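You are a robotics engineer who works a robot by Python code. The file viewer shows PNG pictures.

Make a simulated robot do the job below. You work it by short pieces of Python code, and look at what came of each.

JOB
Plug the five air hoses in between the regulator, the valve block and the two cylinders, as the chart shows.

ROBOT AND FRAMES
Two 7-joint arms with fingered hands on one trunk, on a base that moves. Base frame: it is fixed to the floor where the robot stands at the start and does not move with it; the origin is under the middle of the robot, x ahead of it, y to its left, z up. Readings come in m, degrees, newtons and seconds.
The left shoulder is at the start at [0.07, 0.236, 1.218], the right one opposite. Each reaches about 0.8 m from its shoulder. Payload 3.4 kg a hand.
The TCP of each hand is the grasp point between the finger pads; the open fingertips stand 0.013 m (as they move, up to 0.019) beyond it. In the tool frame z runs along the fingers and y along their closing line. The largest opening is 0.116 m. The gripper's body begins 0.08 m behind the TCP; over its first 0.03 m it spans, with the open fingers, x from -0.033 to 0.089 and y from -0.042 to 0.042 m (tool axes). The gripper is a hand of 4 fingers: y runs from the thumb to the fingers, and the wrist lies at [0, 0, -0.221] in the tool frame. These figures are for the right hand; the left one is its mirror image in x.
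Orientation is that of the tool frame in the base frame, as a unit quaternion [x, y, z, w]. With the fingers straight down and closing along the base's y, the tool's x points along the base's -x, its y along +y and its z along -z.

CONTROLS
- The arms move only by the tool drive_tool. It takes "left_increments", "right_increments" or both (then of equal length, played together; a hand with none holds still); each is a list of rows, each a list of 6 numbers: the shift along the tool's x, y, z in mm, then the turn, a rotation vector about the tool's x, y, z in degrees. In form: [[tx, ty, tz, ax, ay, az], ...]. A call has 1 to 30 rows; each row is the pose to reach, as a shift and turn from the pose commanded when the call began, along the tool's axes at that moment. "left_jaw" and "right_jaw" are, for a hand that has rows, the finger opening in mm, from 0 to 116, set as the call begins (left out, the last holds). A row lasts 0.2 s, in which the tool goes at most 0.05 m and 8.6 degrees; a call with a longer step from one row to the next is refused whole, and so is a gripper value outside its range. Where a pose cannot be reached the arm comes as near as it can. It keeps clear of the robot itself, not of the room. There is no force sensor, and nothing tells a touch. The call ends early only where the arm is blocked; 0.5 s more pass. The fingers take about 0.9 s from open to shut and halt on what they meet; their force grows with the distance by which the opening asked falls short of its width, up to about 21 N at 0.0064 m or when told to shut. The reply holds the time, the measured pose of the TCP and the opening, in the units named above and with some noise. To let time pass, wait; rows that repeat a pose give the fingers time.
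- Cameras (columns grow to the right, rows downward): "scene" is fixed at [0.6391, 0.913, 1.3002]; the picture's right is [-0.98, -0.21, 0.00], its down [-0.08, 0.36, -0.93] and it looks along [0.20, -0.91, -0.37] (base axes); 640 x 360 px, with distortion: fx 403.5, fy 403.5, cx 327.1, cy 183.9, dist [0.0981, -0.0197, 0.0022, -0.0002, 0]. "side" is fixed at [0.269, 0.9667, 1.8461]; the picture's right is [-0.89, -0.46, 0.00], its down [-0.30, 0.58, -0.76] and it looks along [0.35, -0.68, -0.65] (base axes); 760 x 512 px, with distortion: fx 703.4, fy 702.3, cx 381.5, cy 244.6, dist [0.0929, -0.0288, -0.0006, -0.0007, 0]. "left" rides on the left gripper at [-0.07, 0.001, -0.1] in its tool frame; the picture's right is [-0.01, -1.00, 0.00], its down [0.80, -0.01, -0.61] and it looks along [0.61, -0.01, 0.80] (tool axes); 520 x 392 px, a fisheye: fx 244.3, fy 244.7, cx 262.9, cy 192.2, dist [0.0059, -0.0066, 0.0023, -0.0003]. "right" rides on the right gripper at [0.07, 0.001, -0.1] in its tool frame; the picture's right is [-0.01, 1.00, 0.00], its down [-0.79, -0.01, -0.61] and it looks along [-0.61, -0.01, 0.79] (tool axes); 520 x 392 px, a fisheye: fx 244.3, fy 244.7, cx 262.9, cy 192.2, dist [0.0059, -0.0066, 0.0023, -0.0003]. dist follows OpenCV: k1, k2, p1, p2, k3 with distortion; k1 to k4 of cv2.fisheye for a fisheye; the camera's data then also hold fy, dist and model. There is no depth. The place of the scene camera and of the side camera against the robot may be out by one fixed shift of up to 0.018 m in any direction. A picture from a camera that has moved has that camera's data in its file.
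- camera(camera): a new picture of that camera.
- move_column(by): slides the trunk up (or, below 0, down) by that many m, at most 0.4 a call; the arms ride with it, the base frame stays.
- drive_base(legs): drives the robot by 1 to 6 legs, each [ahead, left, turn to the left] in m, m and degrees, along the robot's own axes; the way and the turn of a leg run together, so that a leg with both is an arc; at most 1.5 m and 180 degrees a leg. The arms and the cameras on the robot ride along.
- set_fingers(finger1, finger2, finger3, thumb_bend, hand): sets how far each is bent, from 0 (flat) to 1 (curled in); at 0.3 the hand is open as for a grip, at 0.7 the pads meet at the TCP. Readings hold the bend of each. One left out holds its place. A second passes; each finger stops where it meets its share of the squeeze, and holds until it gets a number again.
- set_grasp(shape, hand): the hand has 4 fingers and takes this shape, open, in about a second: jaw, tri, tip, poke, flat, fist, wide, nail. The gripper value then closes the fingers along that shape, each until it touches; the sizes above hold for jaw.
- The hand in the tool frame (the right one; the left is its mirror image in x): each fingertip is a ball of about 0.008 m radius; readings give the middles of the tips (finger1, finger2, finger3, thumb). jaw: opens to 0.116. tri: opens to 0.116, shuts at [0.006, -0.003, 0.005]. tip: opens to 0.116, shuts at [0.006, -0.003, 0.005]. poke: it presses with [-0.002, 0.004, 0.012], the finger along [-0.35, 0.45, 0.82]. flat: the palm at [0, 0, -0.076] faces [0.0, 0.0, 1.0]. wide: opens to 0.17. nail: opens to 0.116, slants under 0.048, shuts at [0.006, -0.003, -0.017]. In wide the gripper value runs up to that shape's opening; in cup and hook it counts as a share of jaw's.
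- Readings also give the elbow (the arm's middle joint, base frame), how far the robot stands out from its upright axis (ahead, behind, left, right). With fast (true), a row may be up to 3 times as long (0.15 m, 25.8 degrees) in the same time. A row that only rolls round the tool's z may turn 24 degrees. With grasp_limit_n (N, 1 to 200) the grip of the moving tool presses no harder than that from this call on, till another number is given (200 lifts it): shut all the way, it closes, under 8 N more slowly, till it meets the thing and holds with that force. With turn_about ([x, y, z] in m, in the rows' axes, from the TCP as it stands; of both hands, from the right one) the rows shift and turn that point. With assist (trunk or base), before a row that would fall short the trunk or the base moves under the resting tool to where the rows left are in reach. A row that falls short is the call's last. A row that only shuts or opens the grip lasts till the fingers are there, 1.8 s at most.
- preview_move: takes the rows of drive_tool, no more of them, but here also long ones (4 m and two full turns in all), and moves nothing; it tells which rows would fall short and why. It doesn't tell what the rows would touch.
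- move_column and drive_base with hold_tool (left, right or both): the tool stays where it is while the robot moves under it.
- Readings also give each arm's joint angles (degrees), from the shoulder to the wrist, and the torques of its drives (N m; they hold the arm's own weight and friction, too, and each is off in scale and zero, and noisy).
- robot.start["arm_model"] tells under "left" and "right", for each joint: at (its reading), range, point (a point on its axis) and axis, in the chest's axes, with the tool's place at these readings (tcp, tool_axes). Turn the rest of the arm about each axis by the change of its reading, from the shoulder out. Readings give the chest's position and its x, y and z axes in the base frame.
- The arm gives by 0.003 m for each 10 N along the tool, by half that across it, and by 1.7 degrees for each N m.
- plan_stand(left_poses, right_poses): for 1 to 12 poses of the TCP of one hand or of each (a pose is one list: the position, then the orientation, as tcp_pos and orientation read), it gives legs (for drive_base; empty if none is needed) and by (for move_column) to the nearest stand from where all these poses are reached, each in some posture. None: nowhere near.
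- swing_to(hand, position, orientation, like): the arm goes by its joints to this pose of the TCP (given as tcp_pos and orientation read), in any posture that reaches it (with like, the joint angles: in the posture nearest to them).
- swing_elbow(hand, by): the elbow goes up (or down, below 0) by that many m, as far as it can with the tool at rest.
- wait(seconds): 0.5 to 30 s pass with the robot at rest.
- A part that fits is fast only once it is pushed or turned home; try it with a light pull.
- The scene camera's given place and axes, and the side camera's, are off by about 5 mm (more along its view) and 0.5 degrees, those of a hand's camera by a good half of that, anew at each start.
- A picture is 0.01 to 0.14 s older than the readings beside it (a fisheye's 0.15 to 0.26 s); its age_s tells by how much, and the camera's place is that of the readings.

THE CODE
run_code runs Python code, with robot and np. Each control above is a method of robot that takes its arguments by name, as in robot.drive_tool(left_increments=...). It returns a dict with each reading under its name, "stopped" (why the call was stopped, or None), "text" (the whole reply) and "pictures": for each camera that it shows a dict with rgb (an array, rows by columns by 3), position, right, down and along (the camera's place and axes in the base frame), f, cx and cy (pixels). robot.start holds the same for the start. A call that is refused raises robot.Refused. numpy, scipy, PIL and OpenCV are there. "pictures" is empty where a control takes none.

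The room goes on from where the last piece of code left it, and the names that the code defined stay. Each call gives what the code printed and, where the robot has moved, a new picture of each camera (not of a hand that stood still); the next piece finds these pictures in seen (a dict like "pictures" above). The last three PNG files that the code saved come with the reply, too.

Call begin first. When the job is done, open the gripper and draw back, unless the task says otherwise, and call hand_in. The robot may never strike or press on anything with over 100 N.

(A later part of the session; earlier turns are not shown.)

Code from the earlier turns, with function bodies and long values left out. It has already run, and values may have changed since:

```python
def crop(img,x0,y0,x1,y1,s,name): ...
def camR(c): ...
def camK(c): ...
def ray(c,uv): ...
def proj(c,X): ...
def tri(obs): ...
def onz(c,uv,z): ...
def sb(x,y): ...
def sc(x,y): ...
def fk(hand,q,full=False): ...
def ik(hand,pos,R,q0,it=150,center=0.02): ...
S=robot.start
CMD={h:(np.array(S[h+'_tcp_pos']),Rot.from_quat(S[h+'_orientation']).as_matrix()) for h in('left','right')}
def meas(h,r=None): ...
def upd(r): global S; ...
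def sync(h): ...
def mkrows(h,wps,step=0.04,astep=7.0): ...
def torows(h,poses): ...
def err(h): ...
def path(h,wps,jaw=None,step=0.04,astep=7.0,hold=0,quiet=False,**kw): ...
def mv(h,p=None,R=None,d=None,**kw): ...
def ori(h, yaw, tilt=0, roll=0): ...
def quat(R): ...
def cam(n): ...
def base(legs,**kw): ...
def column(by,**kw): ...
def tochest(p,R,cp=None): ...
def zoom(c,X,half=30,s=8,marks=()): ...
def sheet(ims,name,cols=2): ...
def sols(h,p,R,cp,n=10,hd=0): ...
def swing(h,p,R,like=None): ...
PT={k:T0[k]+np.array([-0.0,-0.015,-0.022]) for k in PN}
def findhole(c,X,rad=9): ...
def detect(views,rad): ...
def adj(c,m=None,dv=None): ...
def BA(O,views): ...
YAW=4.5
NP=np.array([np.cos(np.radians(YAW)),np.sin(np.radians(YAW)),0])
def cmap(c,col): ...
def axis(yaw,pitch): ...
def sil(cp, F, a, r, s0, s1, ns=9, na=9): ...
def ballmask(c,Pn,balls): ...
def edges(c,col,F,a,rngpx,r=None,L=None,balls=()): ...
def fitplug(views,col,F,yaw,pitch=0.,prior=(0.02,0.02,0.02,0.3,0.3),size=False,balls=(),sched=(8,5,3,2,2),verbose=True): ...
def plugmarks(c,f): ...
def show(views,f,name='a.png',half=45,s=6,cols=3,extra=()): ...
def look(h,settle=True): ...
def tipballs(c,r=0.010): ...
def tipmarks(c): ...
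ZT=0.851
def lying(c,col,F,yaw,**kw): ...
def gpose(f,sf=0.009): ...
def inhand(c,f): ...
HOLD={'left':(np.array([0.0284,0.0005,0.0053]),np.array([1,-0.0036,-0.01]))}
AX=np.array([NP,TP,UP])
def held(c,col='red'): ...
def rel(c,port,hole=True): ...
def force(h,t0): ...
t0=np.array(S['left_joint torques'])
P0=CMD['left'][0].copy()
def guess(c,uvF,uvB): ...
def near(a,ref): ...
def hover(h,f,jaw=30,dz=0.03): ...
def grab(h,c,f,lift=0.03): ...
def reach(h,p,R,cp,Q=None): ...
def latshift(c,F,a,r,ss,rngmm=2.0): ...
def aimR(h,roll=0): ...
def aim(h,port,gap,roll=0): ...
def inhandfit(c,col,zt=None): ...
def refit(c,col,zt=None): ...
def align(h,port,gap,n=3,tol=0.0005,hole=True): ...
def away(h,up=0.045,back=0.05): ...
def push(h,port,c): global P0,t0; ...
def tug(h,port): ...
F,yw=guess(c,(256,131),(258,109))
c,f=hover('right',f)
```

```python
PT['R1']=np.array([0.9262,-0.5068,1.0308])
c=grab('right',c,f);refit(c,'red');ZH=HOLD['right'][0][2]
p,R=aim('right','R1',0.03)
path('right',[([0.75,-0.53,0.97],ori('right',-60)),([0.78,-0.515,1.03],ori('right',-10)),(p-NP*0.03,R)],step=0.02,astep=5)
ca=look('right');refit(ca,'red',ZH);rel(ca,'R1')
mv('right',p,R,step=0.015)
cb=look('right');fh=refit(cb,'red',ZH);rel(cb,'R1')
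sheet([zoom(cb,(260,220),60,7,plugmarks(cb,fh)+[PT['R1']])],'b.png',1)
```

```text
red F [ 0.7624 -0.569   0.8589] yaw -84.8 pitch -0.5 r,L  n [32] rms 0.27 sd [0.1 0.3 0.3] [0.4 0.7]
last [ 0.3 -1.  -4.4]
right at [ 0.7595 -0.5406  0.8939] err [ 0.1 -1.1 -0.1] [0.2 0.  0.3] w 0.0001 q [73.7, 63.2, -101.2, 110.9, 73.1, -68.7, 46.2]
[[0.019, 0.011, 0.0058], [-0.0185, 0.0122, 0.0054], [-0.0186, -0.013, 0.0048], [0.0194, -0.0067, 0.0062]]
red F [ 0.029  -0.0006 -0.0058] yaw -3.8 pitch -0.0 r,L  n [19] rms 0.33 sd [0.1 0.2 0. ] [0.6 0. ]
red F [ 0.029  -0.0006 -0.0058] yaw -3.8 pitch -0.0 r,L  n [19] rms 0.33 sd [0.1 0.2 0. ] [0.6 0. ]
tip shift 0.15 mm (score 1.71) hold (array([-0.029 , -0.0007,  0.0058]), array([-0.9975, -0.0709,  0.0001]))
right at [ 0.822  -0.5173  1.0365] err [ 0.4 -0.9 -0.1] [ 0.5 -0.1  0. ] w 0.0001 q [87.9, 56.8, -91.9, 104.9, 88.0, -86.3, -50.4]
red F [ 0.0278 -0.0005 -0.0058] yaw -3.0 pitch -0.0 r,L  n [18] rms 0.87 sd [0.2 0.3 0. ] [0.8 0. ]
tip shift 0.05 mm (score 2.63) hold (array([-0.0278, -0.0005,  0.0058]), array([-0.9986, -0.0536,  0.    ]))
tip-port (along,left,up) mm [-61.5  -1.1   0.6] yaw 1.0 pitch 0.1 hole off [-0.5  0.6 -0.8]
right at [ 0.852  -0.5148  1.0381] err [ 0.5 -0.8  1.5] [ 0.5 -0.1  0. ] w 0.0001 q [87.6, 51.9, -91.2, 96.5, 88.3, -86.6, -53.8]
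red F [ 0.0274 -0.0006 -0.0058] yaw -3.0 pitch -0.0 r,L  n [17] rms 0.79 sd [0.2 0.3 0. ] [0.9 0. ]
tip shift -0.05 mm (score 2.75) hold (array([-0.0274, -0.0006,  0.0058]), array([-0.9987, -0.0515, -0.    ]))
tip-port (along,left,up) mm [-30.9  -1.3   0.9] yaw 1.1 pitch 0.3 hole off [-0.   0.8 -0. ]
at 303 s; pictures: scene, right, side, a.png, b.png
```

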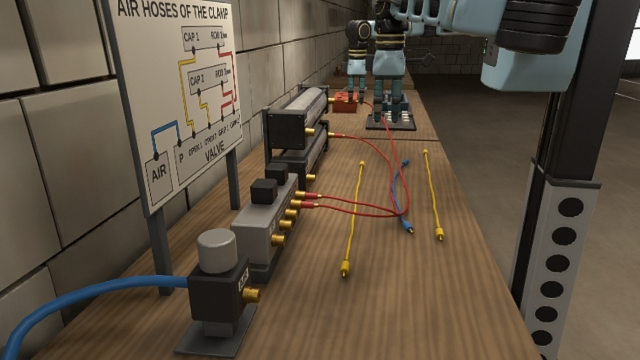

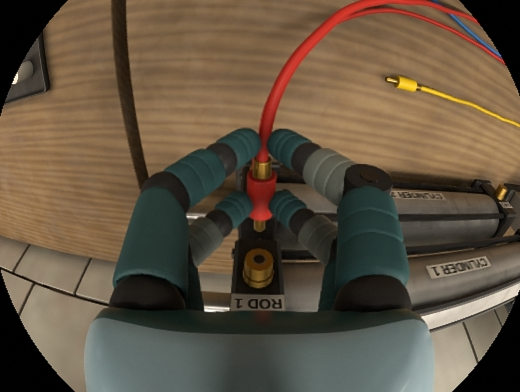

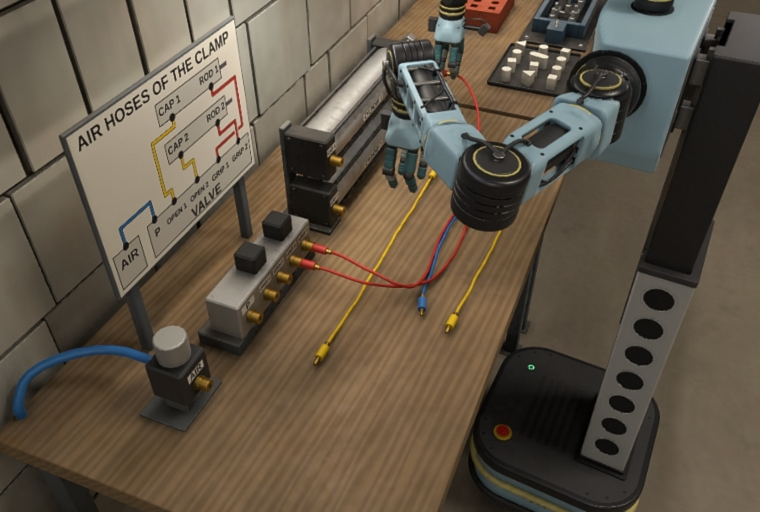

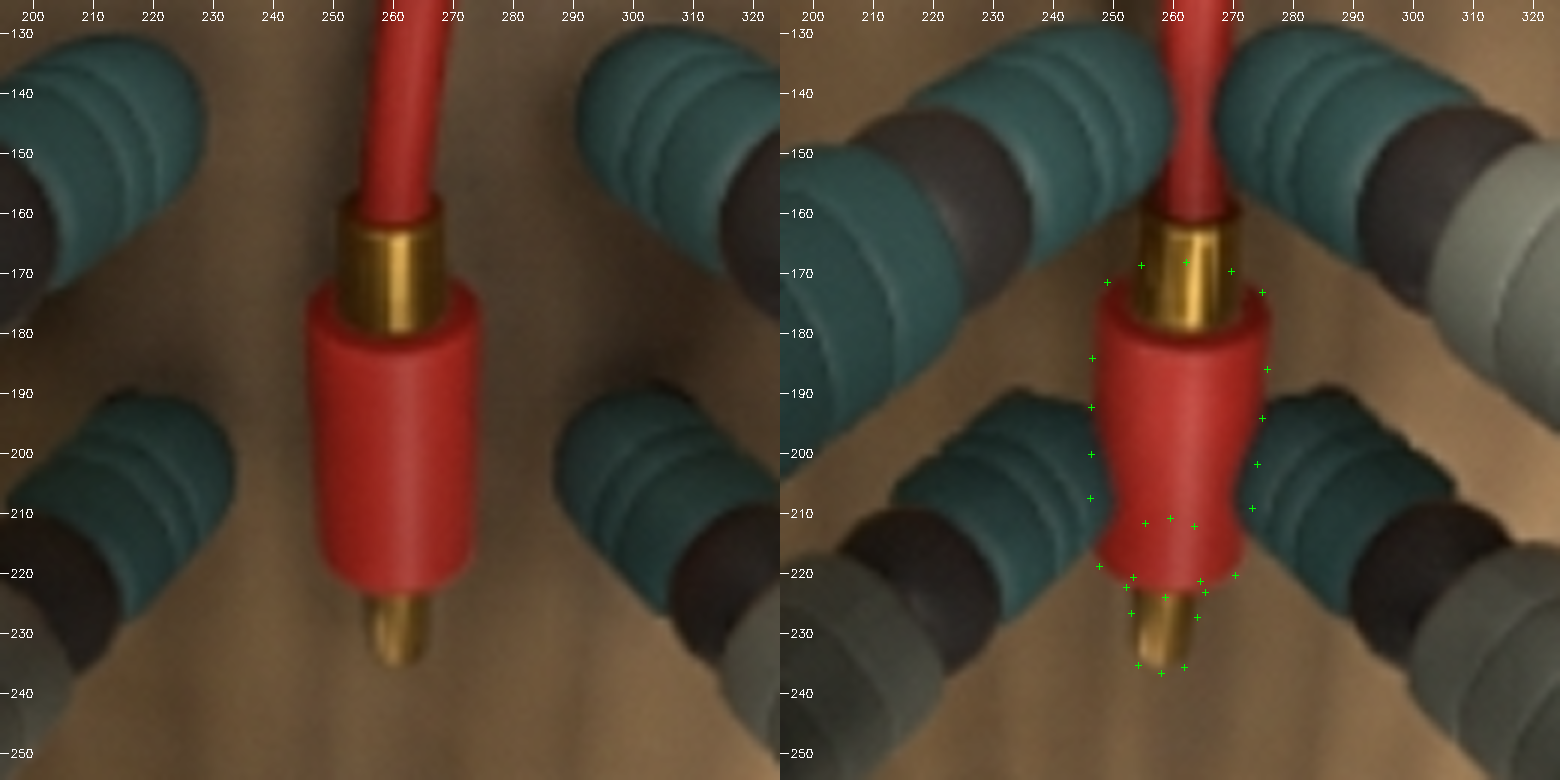

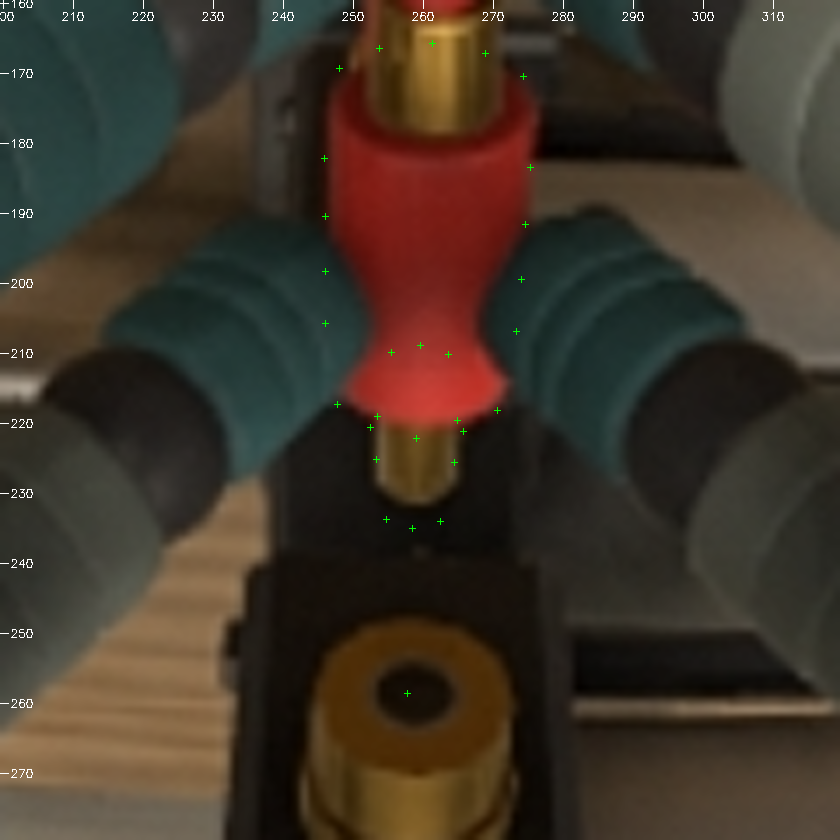

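```python
path('left',[([0.76,-0.20,1.10],ori('left',-50,15)),([0.82,-0.38,1.03],ori('left',-78,28))],jaw=60)
o=look('left');c=look('right',False);fh=held(c)
f=fitplug([c,o],'red',fh['F'],fh['yaw'],-2,prior=(0.005,0.005,0.005,0.1,0.1),balls=tipballs(c,0.0095),sched=(4,3,2,2));print(inhand(c,f),S['right_fingertips'])
sheet([zoom(ca,(260,205),40,10),zoom(c,(260,205),40,10,plugmarks(c,f)),zoom(o,f['F'],40,10,plugmarks(o,f)+[PT['R1']]),zoom(o,f['F'],40,10)],'a.png',2)
```

```text
left at [ 0.8199 -0.3828  1.0279] err [-0.1 -2.8 -2.1] [ 0.4  0.1 -0.1] w 0.0587 q [78.2, 14.9, -86.2, 89.9, 80.3, -63.1, -94.1]
red F [ 0.8809 -0.5121  1.029 ] yaw 5.5 pitch 0.9 r,L  n [16, 13] rms 0.71 sd [0.2 0.3 0.3] [0.8 1.1]
(array([-0.0293, -0.0007,  0.0087]), array([-0.9985, -0.053 , -0.0111])) [[0.0188, 0.0109, 0.0049], [-0.0185, 0.0122, 0.0054], [-0.0193, -0.0118, 0.0043], [0.0194, -0.0067, 0.0062]]
at 307 s; pictures: scene, left, side, a.png
```

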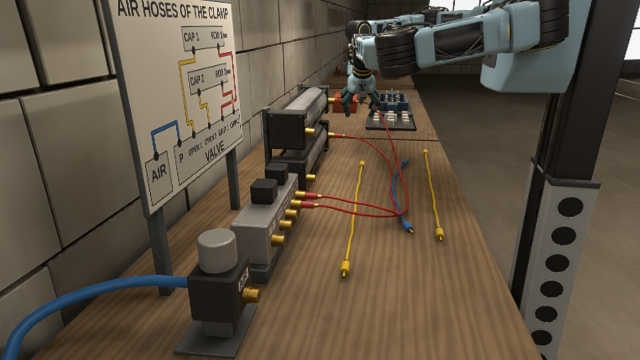

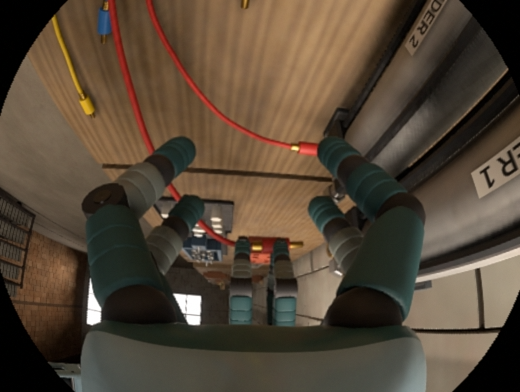

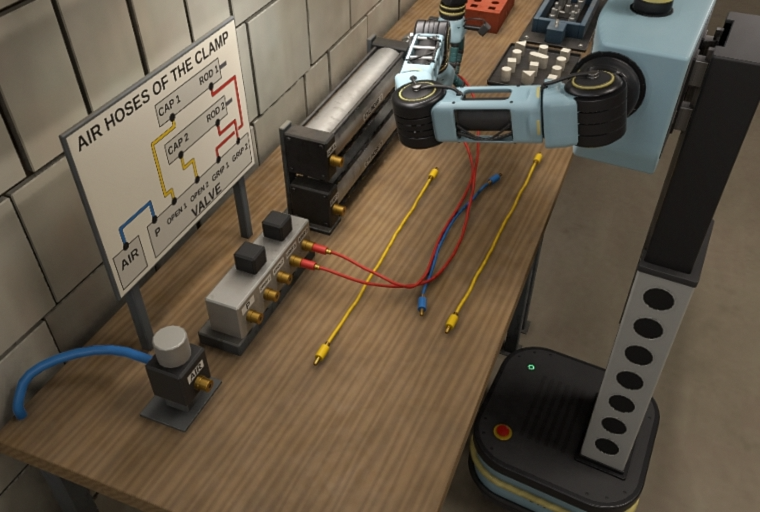

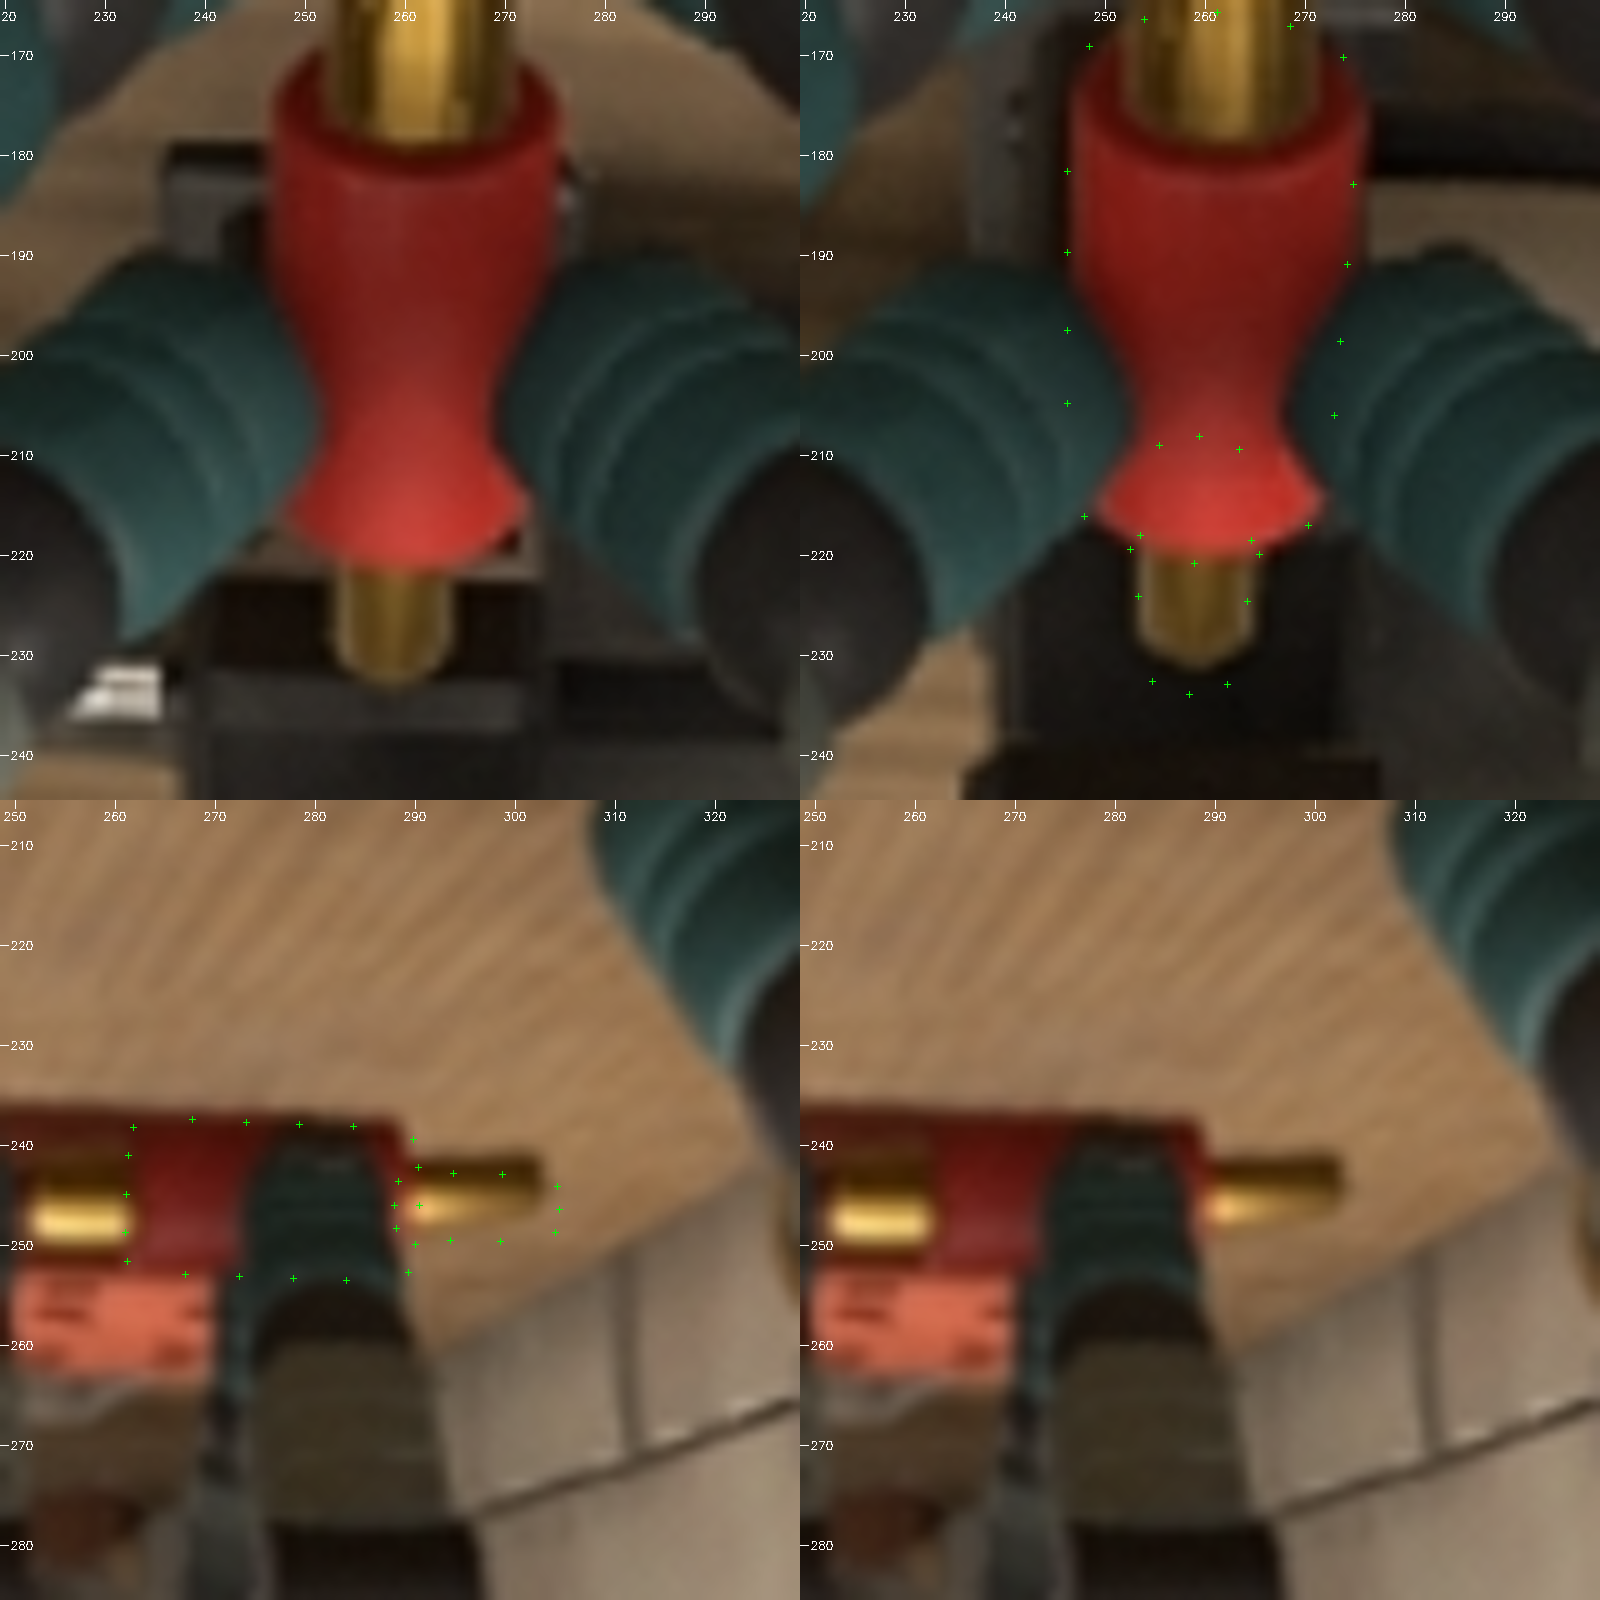

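```python
A,e=tri([(c,(259.0,228.3)),(o,(303.2,244.8))]);print(A,e)
B,e=tri([(c,(261.3,173.0)),(o,(261.3,245.6))]);print(B,e,np.linalg.norm(A-B))
a=(A-B)/np.linalg.norm(A-B);p,R=c['tcp'];HOLD['right']=(R.T@((A+B)/2+a*0.006-p),R.T@a);print(HOLD['right'],held(c)['pitch'])
mv('right',*aim('right','R1',0.012),step=0.01)
c=align('right','R1',0.010,2);o=look('left',False);fh=held(c);tip=fh['F']+fh['a']*0.016
sheet([zoom(c,(260,220),40,10,plugmarks(c,fh)+[PT['R1']]),zoom(o,tip,40,10,plugmarks(o,fh)+[PT['R1']])],'a.png',2)
```

```text
[ 0.8965 -0.5104  1.0276] [array([-0. , -0.2]), array([0.1, 0.1])]
[ 0.8523 -0.5147  1.0293] [array([ 0., -0.]), array([0., 0.])] 0.04445632528606896
(array([-0.0289, -0.0004,  0.0095]), array([-0.9978, -0.0509,  0.0416])) -2.1631957844387233
right at [ 0.8694 -0.5132  1.0389] err [ 0.1 -0.9 -0.1] [ 0.4  0.  -0.1] w 0.0001 q [90.0, 50.3, -93.4, 94.2, 88.4, -84.4, -53.4]
tip-port (along,left,up) mm [-11.7  -1.6   0. ] yaw -0.0 pitch 0.0 hole off [-0.6  0.5 -0.7]
tip-port (along,left,up) mm [-9.7 -0.5  1.2] yaw 0.0 pitch 0.0 hole off [-0.2  0.8 -0.2]
tip-port (along,left,up) mm [-10.1   0.3   1.3] yaw -0.1 pitch 0.0 hole off [-0.6  0.6 -0.7]
at 312 s; pictures: scene, right, side, a.png
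```

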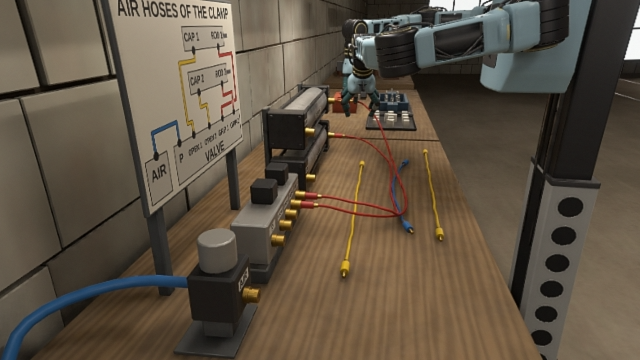

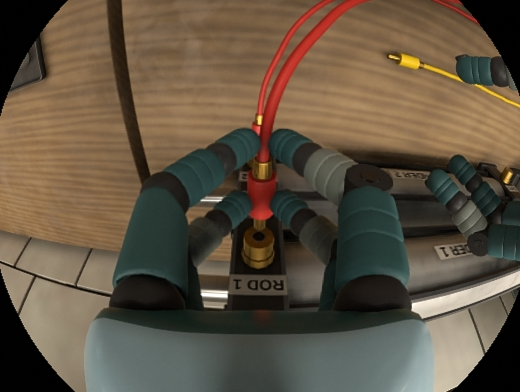

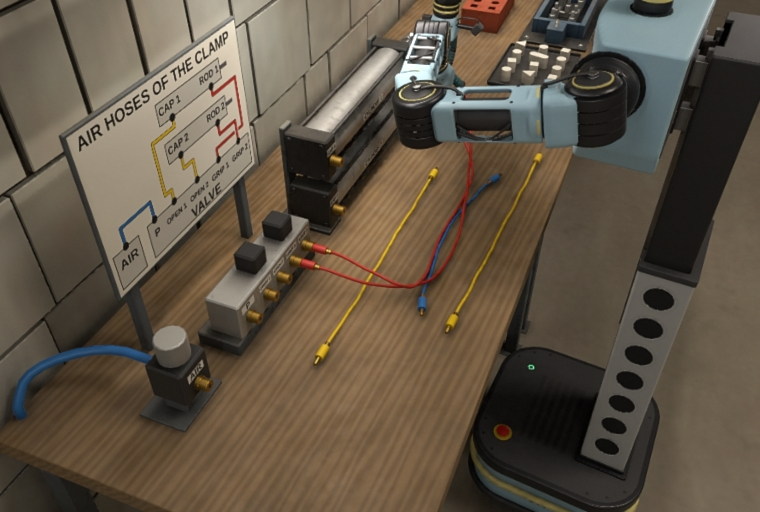

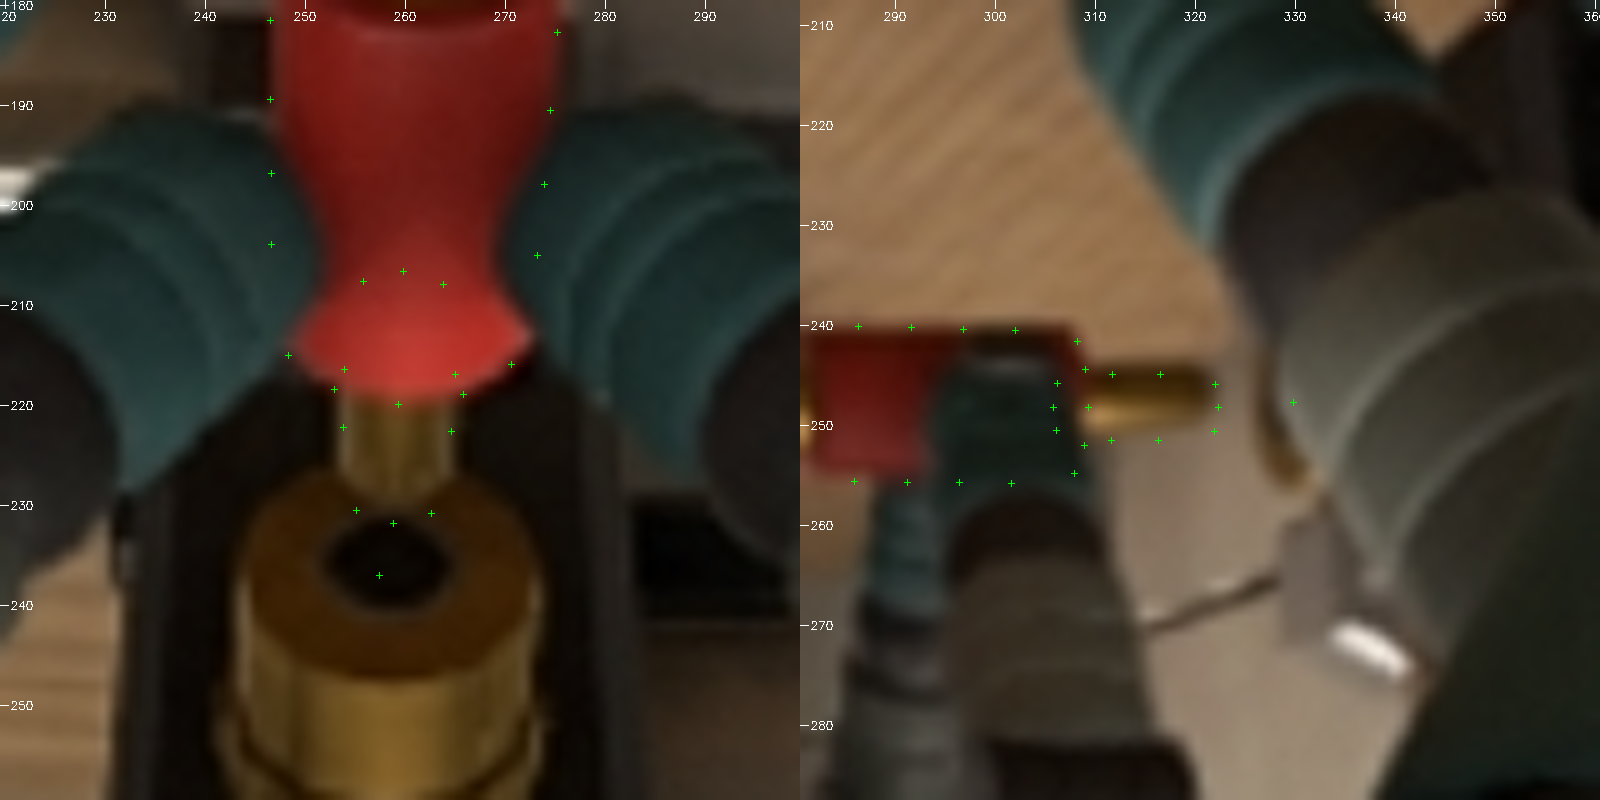

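```python
h='right';mv(h,d=[0,0,0.0005],quiet=True)
c=look(h);gap=-rel(c,'R1',False)[0];P0=CMD[h][0]+NP*gap;ims=[]
mv(h,P0-NP*0.003,step=0.004,quiet=True);t0=np.array(S[h+'_joint torques'])
for d in(0.003,0.008,0.013):
    mv(h,P0+NP*d,step=0.003,quiet=True);c=look(h,False);e=rel(c,'R1',False);Fo=AX@force(h,t0)
    print('   cmd',d,'lag',np.round(AX@(c['tcp'][0]-CMD[h][0])*1000,1),'F',np.round(Fo,1));ims.append(zoom(c,(258,215),40,6))
    if Fo[0]>8:break
o=look('left',False);ims.append(zoom(o,held(c)['F'],40,6));sheet(ims,'a.png',4)
```

```text
tip-port (along,left,up) mm [-10.6   0.7   0.8] yaw -0.1 pitch 0.0 
tip-port (along,left,up) mm [3.  1.1 0.4] yaw -0.0 pitch -0.1 
   cmd 0.003 lag [-0.2 -0.9 -0.3] F [ 0.2 -0.1  0. ]
tip-port (along,left,up) mm [8.6 1.1 0.2] yaw 0.0 pitch -0.0 
   cmd 0.008 lag [ 0.5 -0.9 -0.5] F [-1.8 -1.1  2.2]
tip-port (along,left,up) mm [13.9  1.7  0.9] yaw 0.1 pitch 0.0 
   cmd 0.013 lag [ 0.8 -0.4  0.2] F [-1.7 -1.1  2.4]
at 317 s; pictures: scene, right, side, a.png
```

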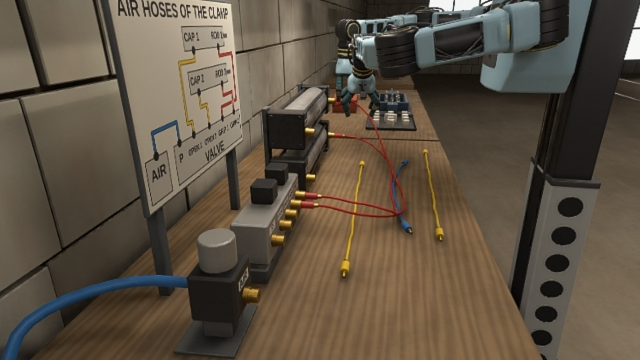

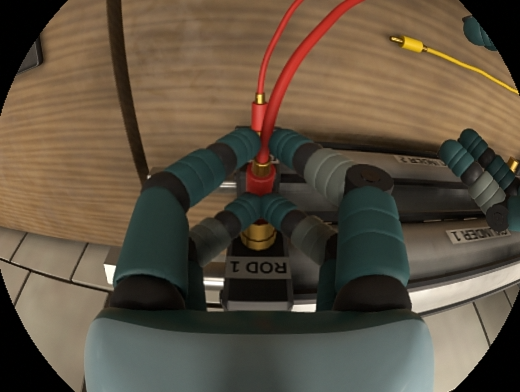

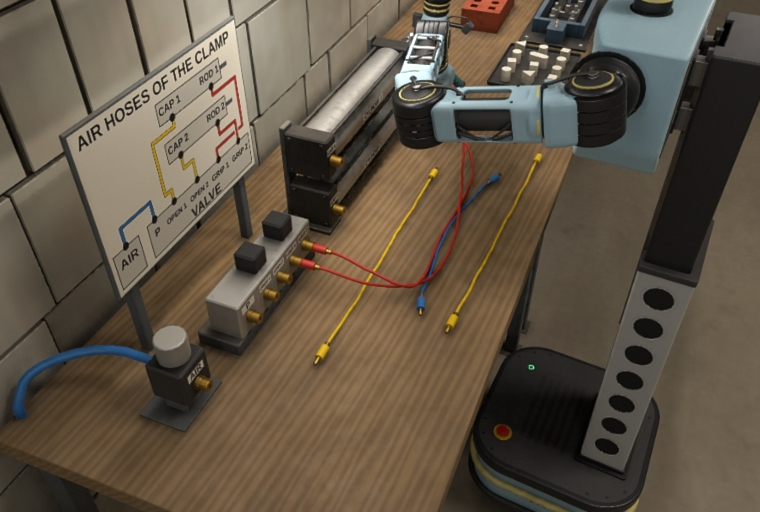

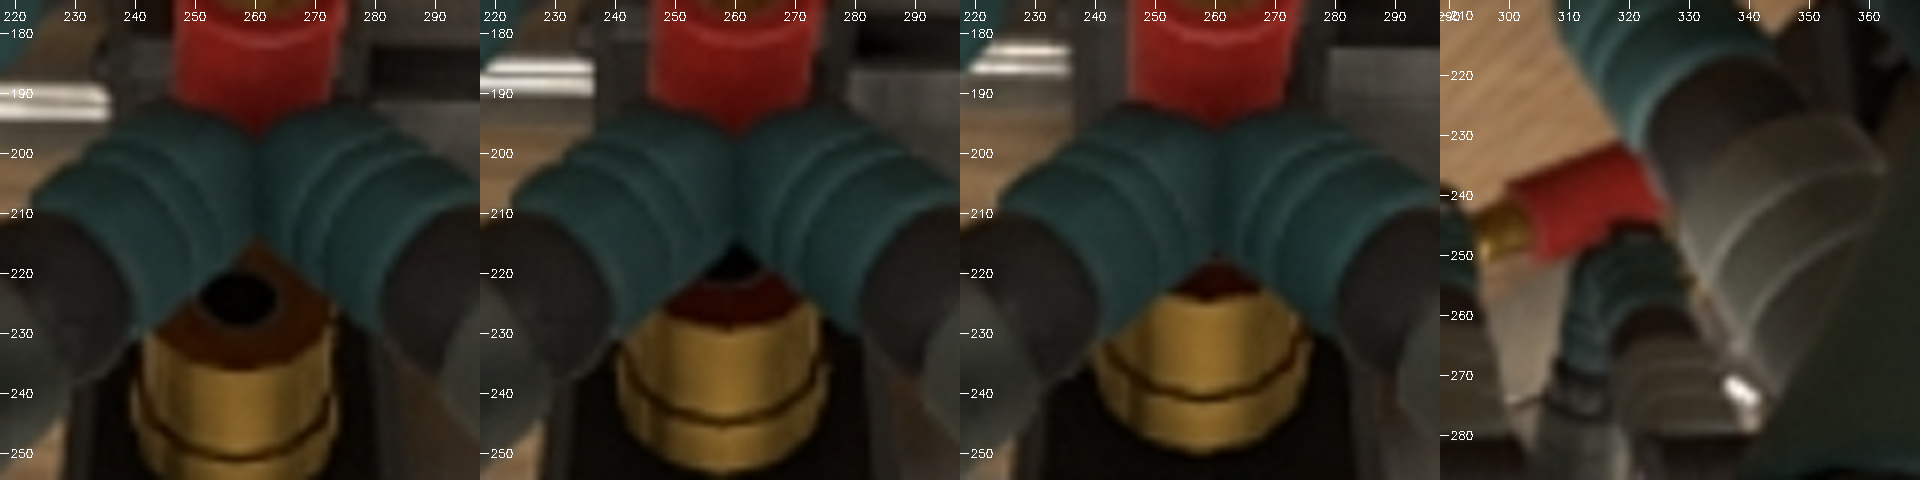

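```python
mv('right',d=-NP*0.06,step=0.012)
mv('left',[0.74,-0.15,1.10],ori('left',-30,10),quiet=True)
path('right',[([0.79,-0.53,1.02],ori('right',-15)),([0.765,-0.545,0.95],ori('right',-65)),([0.76,-0.55,0.90],ori('right',-80))],step=0.02,astep=5)
c=look('right')
mv('right',[0.76,-0.545,0.868],step=0.006)
mv('right',jaw=30,hold=4);mv('right',d=[0,0,0.03],step=0.01)
sheet([c['rgb']],'a.png',1)
```

```text
right at [ 0.8339 -0.514   1.0394] err [-0.4 -0.9 -0.3] [ 0.5 -0.1  0. ] w 0.0001 q [89.0, 55.8, -92.0, 104.2, 87.2, -85.2, -48.9]
right at [ 0.7593 -0.5514  0.8998] err [-0.7 -1.4 -0.2] [ 0.2 -0.1  0.1] w 0.0001 q [72.3, 64.8, -99.1, 111.0, 73.1, -69.4, 39.8]
right at [ 0.7608 -0.5447  0.8728] err [0.8 0.3 4.8] [-0.4 -0.3  0.2] w 0.0001 q [72.3, 61.6, -103.2, 108.1, 71.3, -65.9, 41.5]
right at [ 0.7613 -0.545   0.8689] err [1.3 0.  0.9] [0.2 0.1 0.2] w 0.0298 q [71.9, 61.7, -103.3, 107.8, 71.5, -65.1, 41.1]
right at [ 0.7604 -0.5443  0.8977] err [ 0.4  0.7 -0.3] [ 0.2 -0.1  0.2] w 0.0298 q [74.4, 64.2, -101.3, 111.5, 73.5, -69.0, 40.9]
at 330 s; pictures: scene, right, left, side, a.png
```

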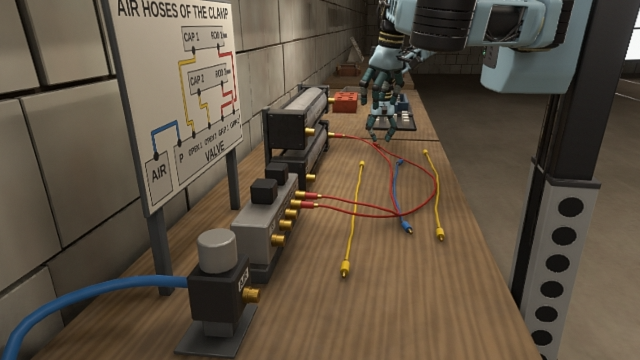

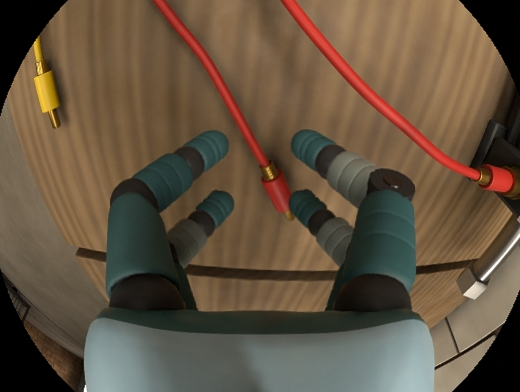

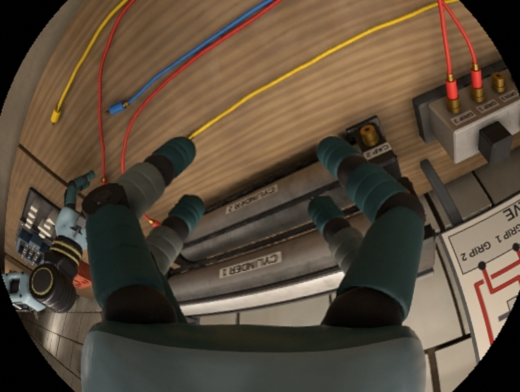

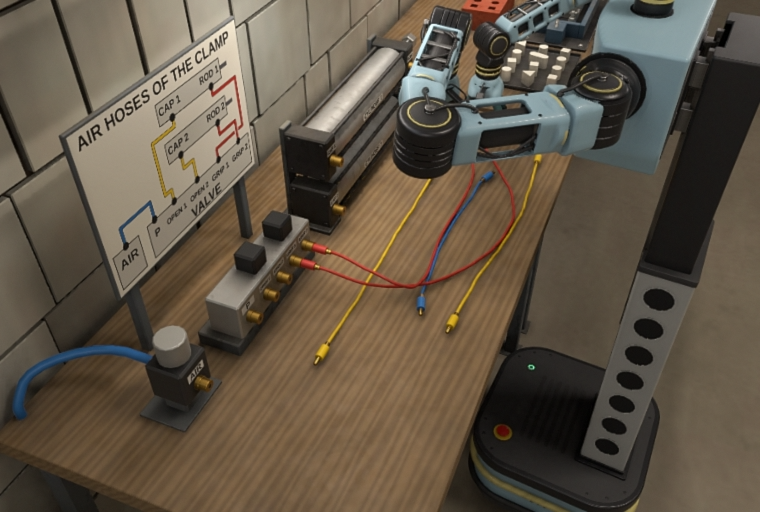

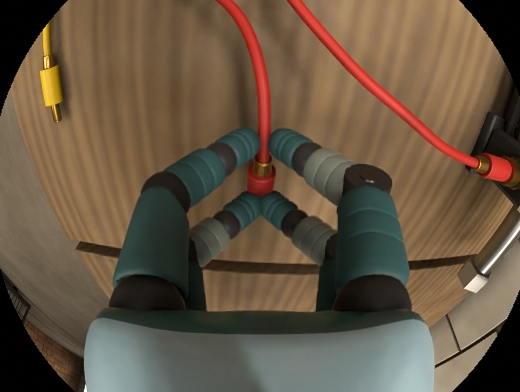

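```python
c=look('right');F,yw=guess(c,(284,205),(272,175));f=lying(c,'red',F,yw)
mv('right',d=[0,0,0.01],quiet=True)
c,f=hover('right',f)
t=CMD['right'][0]+gpose(f)-c['tcp'][0]
mv('right',[t[0],t[1],0.868],step=0.01,quiet=True);t0=np.array(S['right_joint torques'])
for z in(0.866,0.865,0.864,0.863,0.862,0.861):
    r=mv('right',[t[0],t[1],z],quiet=True,hold=1);c=look('right',False)
    print(z,r['right_tcp_pos'],c['tcp'][0][2].round(4),np.array(r['right_fingertips'])[:,2],force('right',t0))
f=lying(c,'red',f['F'],f['yaw']);print(gpose(f)-c['tcp'][0])
sheet([zoom(c,(260,190),65,6,plugmarks(c,f)+tipmarks(c))],'b.png',1)
```

```text
red F [ 0.7855 -0.5865  0.8584] yaw -57.3 pitch -0.1 r,L  n [26] rms 0.34 sd [0.2 0.4 0.5] [0.6 0.6]
red F [ 0.7859 -0.5876  0.8574] yaw -57.3 pitch -0.2 r,L  n [32] rms 0.26 sd [0.2 0.4 0.6] [0.5 0.6]
red F [ 0.7864 -0.5861  0.858 ] yaw -56.9 pitch -0.2 r,L  n [32] rms 0.30 sd [0.2 0.3 0.6] [0.5 0.6]
left to go [  0.2   0.6 -29.9] [75.1, 64.9, -102.5, 107.7, 75.3, -67.1, 13.8]
0.866 [0.7702, -0.5636, 0.8666] 0.8664 [0.0049 0.0049 0.0058 0.0048] [-0.348   0.2048  0.1583]
0.865 [0.7721, -0.5639, 0.865] 0.8653 [0.0049 0.0049 0.0058 0.0048] [-1.5373 -1.0819  2.5133]
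0.864 [0.7716, -0.5644, 0.8645] 0.864 [0.0049 0.0049 0.0036 0.0048] [-1.6004 -1.1391  1.848 ]
0.863 [0.7713, -0.5648, 0.8644] 0.8639 [0.0049 0.0049 0.0051 0.0046] [ 0.447  -0.772  -3.3118]
0.862 [0.7713, -0.5648, 0.8642] 0.8639 [0.0049 0.0043 0.0041 0.0054] [ 0.1297 -0.5743 -5.5327]
0.861 [0.7718, -0.5645, 0.8641] 0.8638 [0.0037 0.0043 0.0041 0.0035] [-1.6557 -1.6772 -5.7643]
red F [ 0.7862 -0.5873  0.8587] yaw -57.8 pitch -0.6 r,L  n [31] rms 0.30 sd [0.2 0.3 0.3] [0.4 0.7]
[-0.0005  0.      0.0002]
at 341 s; pictures: scene, right, side, a.png, b.png
```

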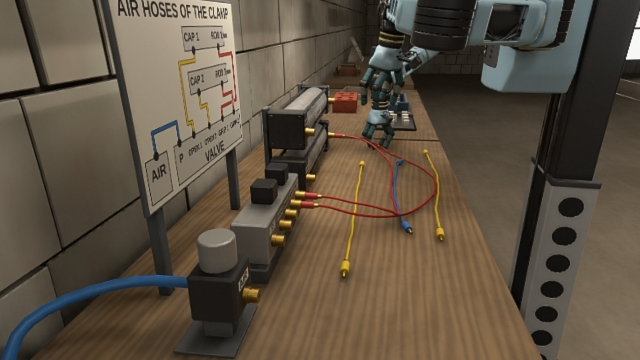

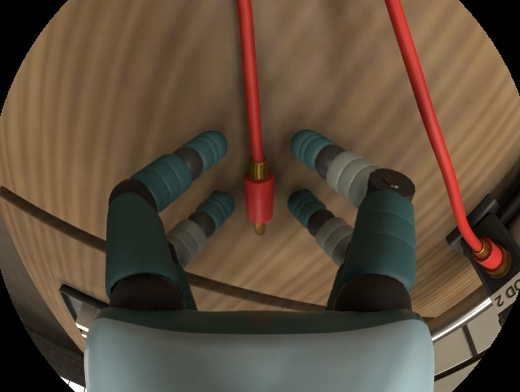

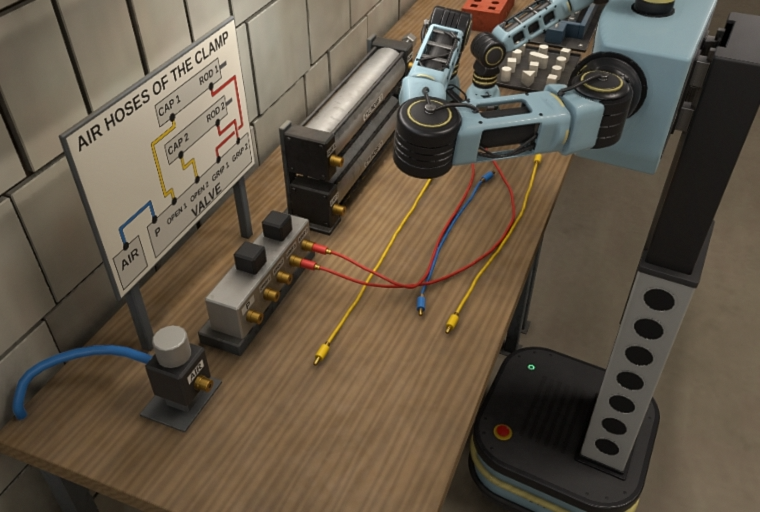

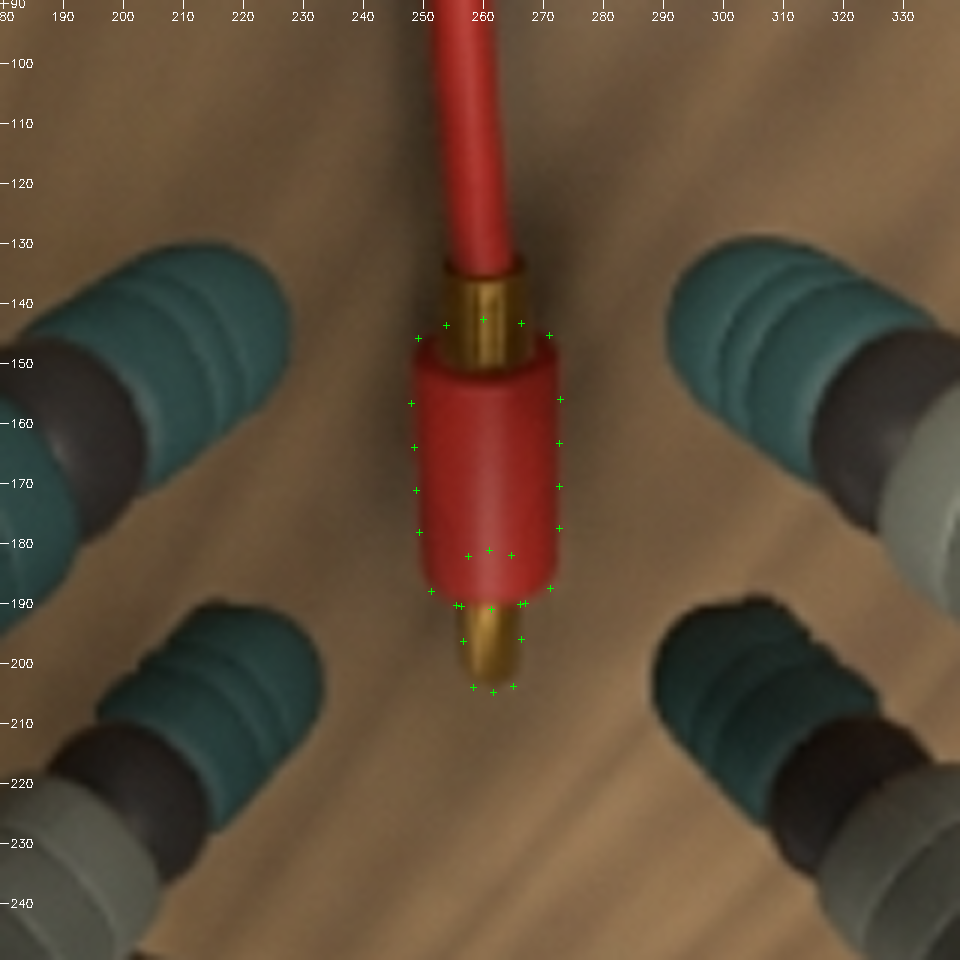

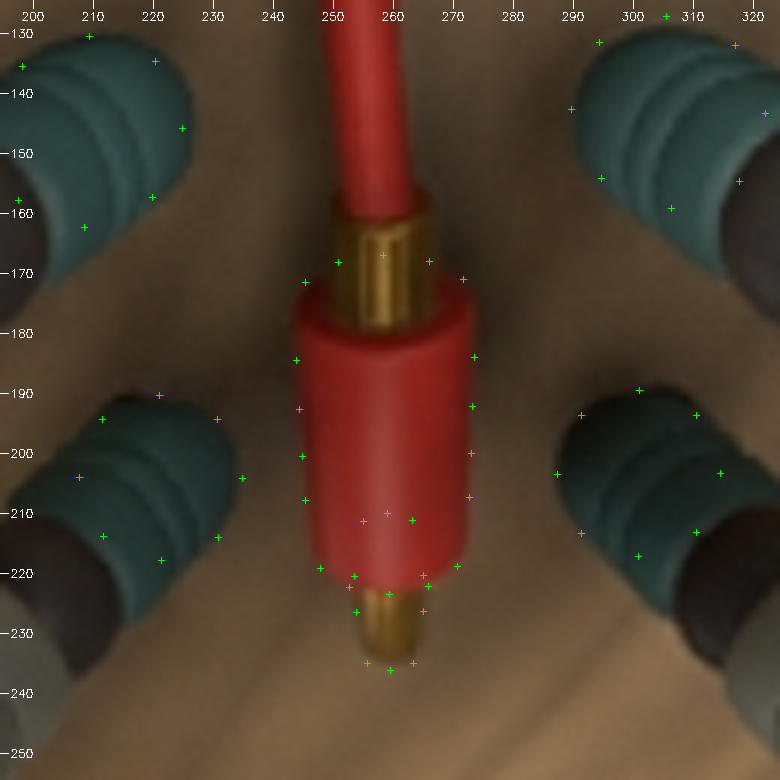

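```python
def profile(c,col):
    # front edge of the body, and the width of the body between the front fingertips, in pixels
    m=cmap(c,col);u0=256 if c['hand']=='left' else 260
    colm=m[:,u0-2:u0+3].mean(1);v=np.arange(205,235)
    img=c['rgb'].astype(float);w=[m[y,u0-18:u0+19].sum() for y in range(196,218)]
    k=205
    while k<240 and colm[k]>0.5*colm[208]:k+=1
    fe=k-1+(colm[k-1]-0.5*colm[208])/(colm[k-1]-colm[k]+1e-9)
    return round(float(fe),1),round(float(min(w)),1)
h='right';mv(h,[t[0],t[1],0.8628],quiet=True)
mv(h,jaw=20,hold=2,quiet=True,grasp_limit_n=12);mv(h,jaw=0,hold=4,quiet=True)
c1=look(h);print(c1['tcp'][0],S[h+'_fingertips'],S[h+'_width'])
r=mv(h,d=[0,0,0.03],step=0.008);c2=look(h);ZH=c1['tcp'][0][2]-(ZT+0.008);fh=refit(c2,'red',ZH)
p,R=aim('right','R1',0.03)
path('right',[([0.775,-0.54,0.97],ori('right',-40)),([0.79,-0.52,1.03],ori('right',-5)),(p,R)],step=0.025,astep=6)
cb=look('right');fh=refit(cb,'red',ZH);rel(cb,'R1')
print([profile(k,'red') for k in(c1,c2,cb)])
sheet([zoom(k,(260,200),45,6) for k in(c1,c2)]+[zoom(cb,(260,200),45,6,plugmarks(cb,fh))],'b.png',3)
```

```text
[ 0.771  -0.5631  0.8644] [[0.0183, 0.0099, 0.0055], [-0.0188, 0.0123, 0.0055], [-0.0191, -0.0145, 0.0049], [0.0189, -0.0096, 0.0056]] 0.0023
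right at [ 0.7713 -0.5647  0.8914] err [ 0.2 -1.2 -1.4] [ 0.2 -0.1  0. ] w 0.002 q [73.9, 64.6, -101.4, 107.4, 74.8, -67.3, 13.9]
red F [ 0.0277 -0.0007 -0.0054] yaw -2.0 pitch -0.0 r,L  n [19] rms 0.57 sd [0.2 0.2 0. ] [0.7 0. ]
tip shift -0.05 mm (score 1.87) hold (array([-0.0277, -0.0007,  0.0054]), array([-0.9995, -0.033 , -0.    ]))
right at [ 0.8523 -0.5138  1.0359] err [-0.5 -1.  -0.3] [ 0.3  0.  -0.1] w 0.0018 q [89.3, 51.3, -93.5, 96.1, 89.1, -85.7, -51.4]
red F [ 0.0275 -0.0005 -0.0054] yaw -1.3 pitch -0.0 r,L  n [19] rms 0.45 sd [0.1 0.2 0. ] [0.6 0. ]
tip shift 0.35 mm (score 2.19) hold (array([-0.0275, -0.0007,  0.0054]), array([-0.9995, -0.0318, -0.0001]))
tip-port (along,left,up) mm [-30.6  -1.5   0.3] yaw 0.0 pitch 0.1 hole off [-0.6  0.9 -0.8]
[(223.2, 21.5), (222.9, 21.1), (222.7, 21.1)]
at 352 s; pictures: scene, right, side, b.png
```

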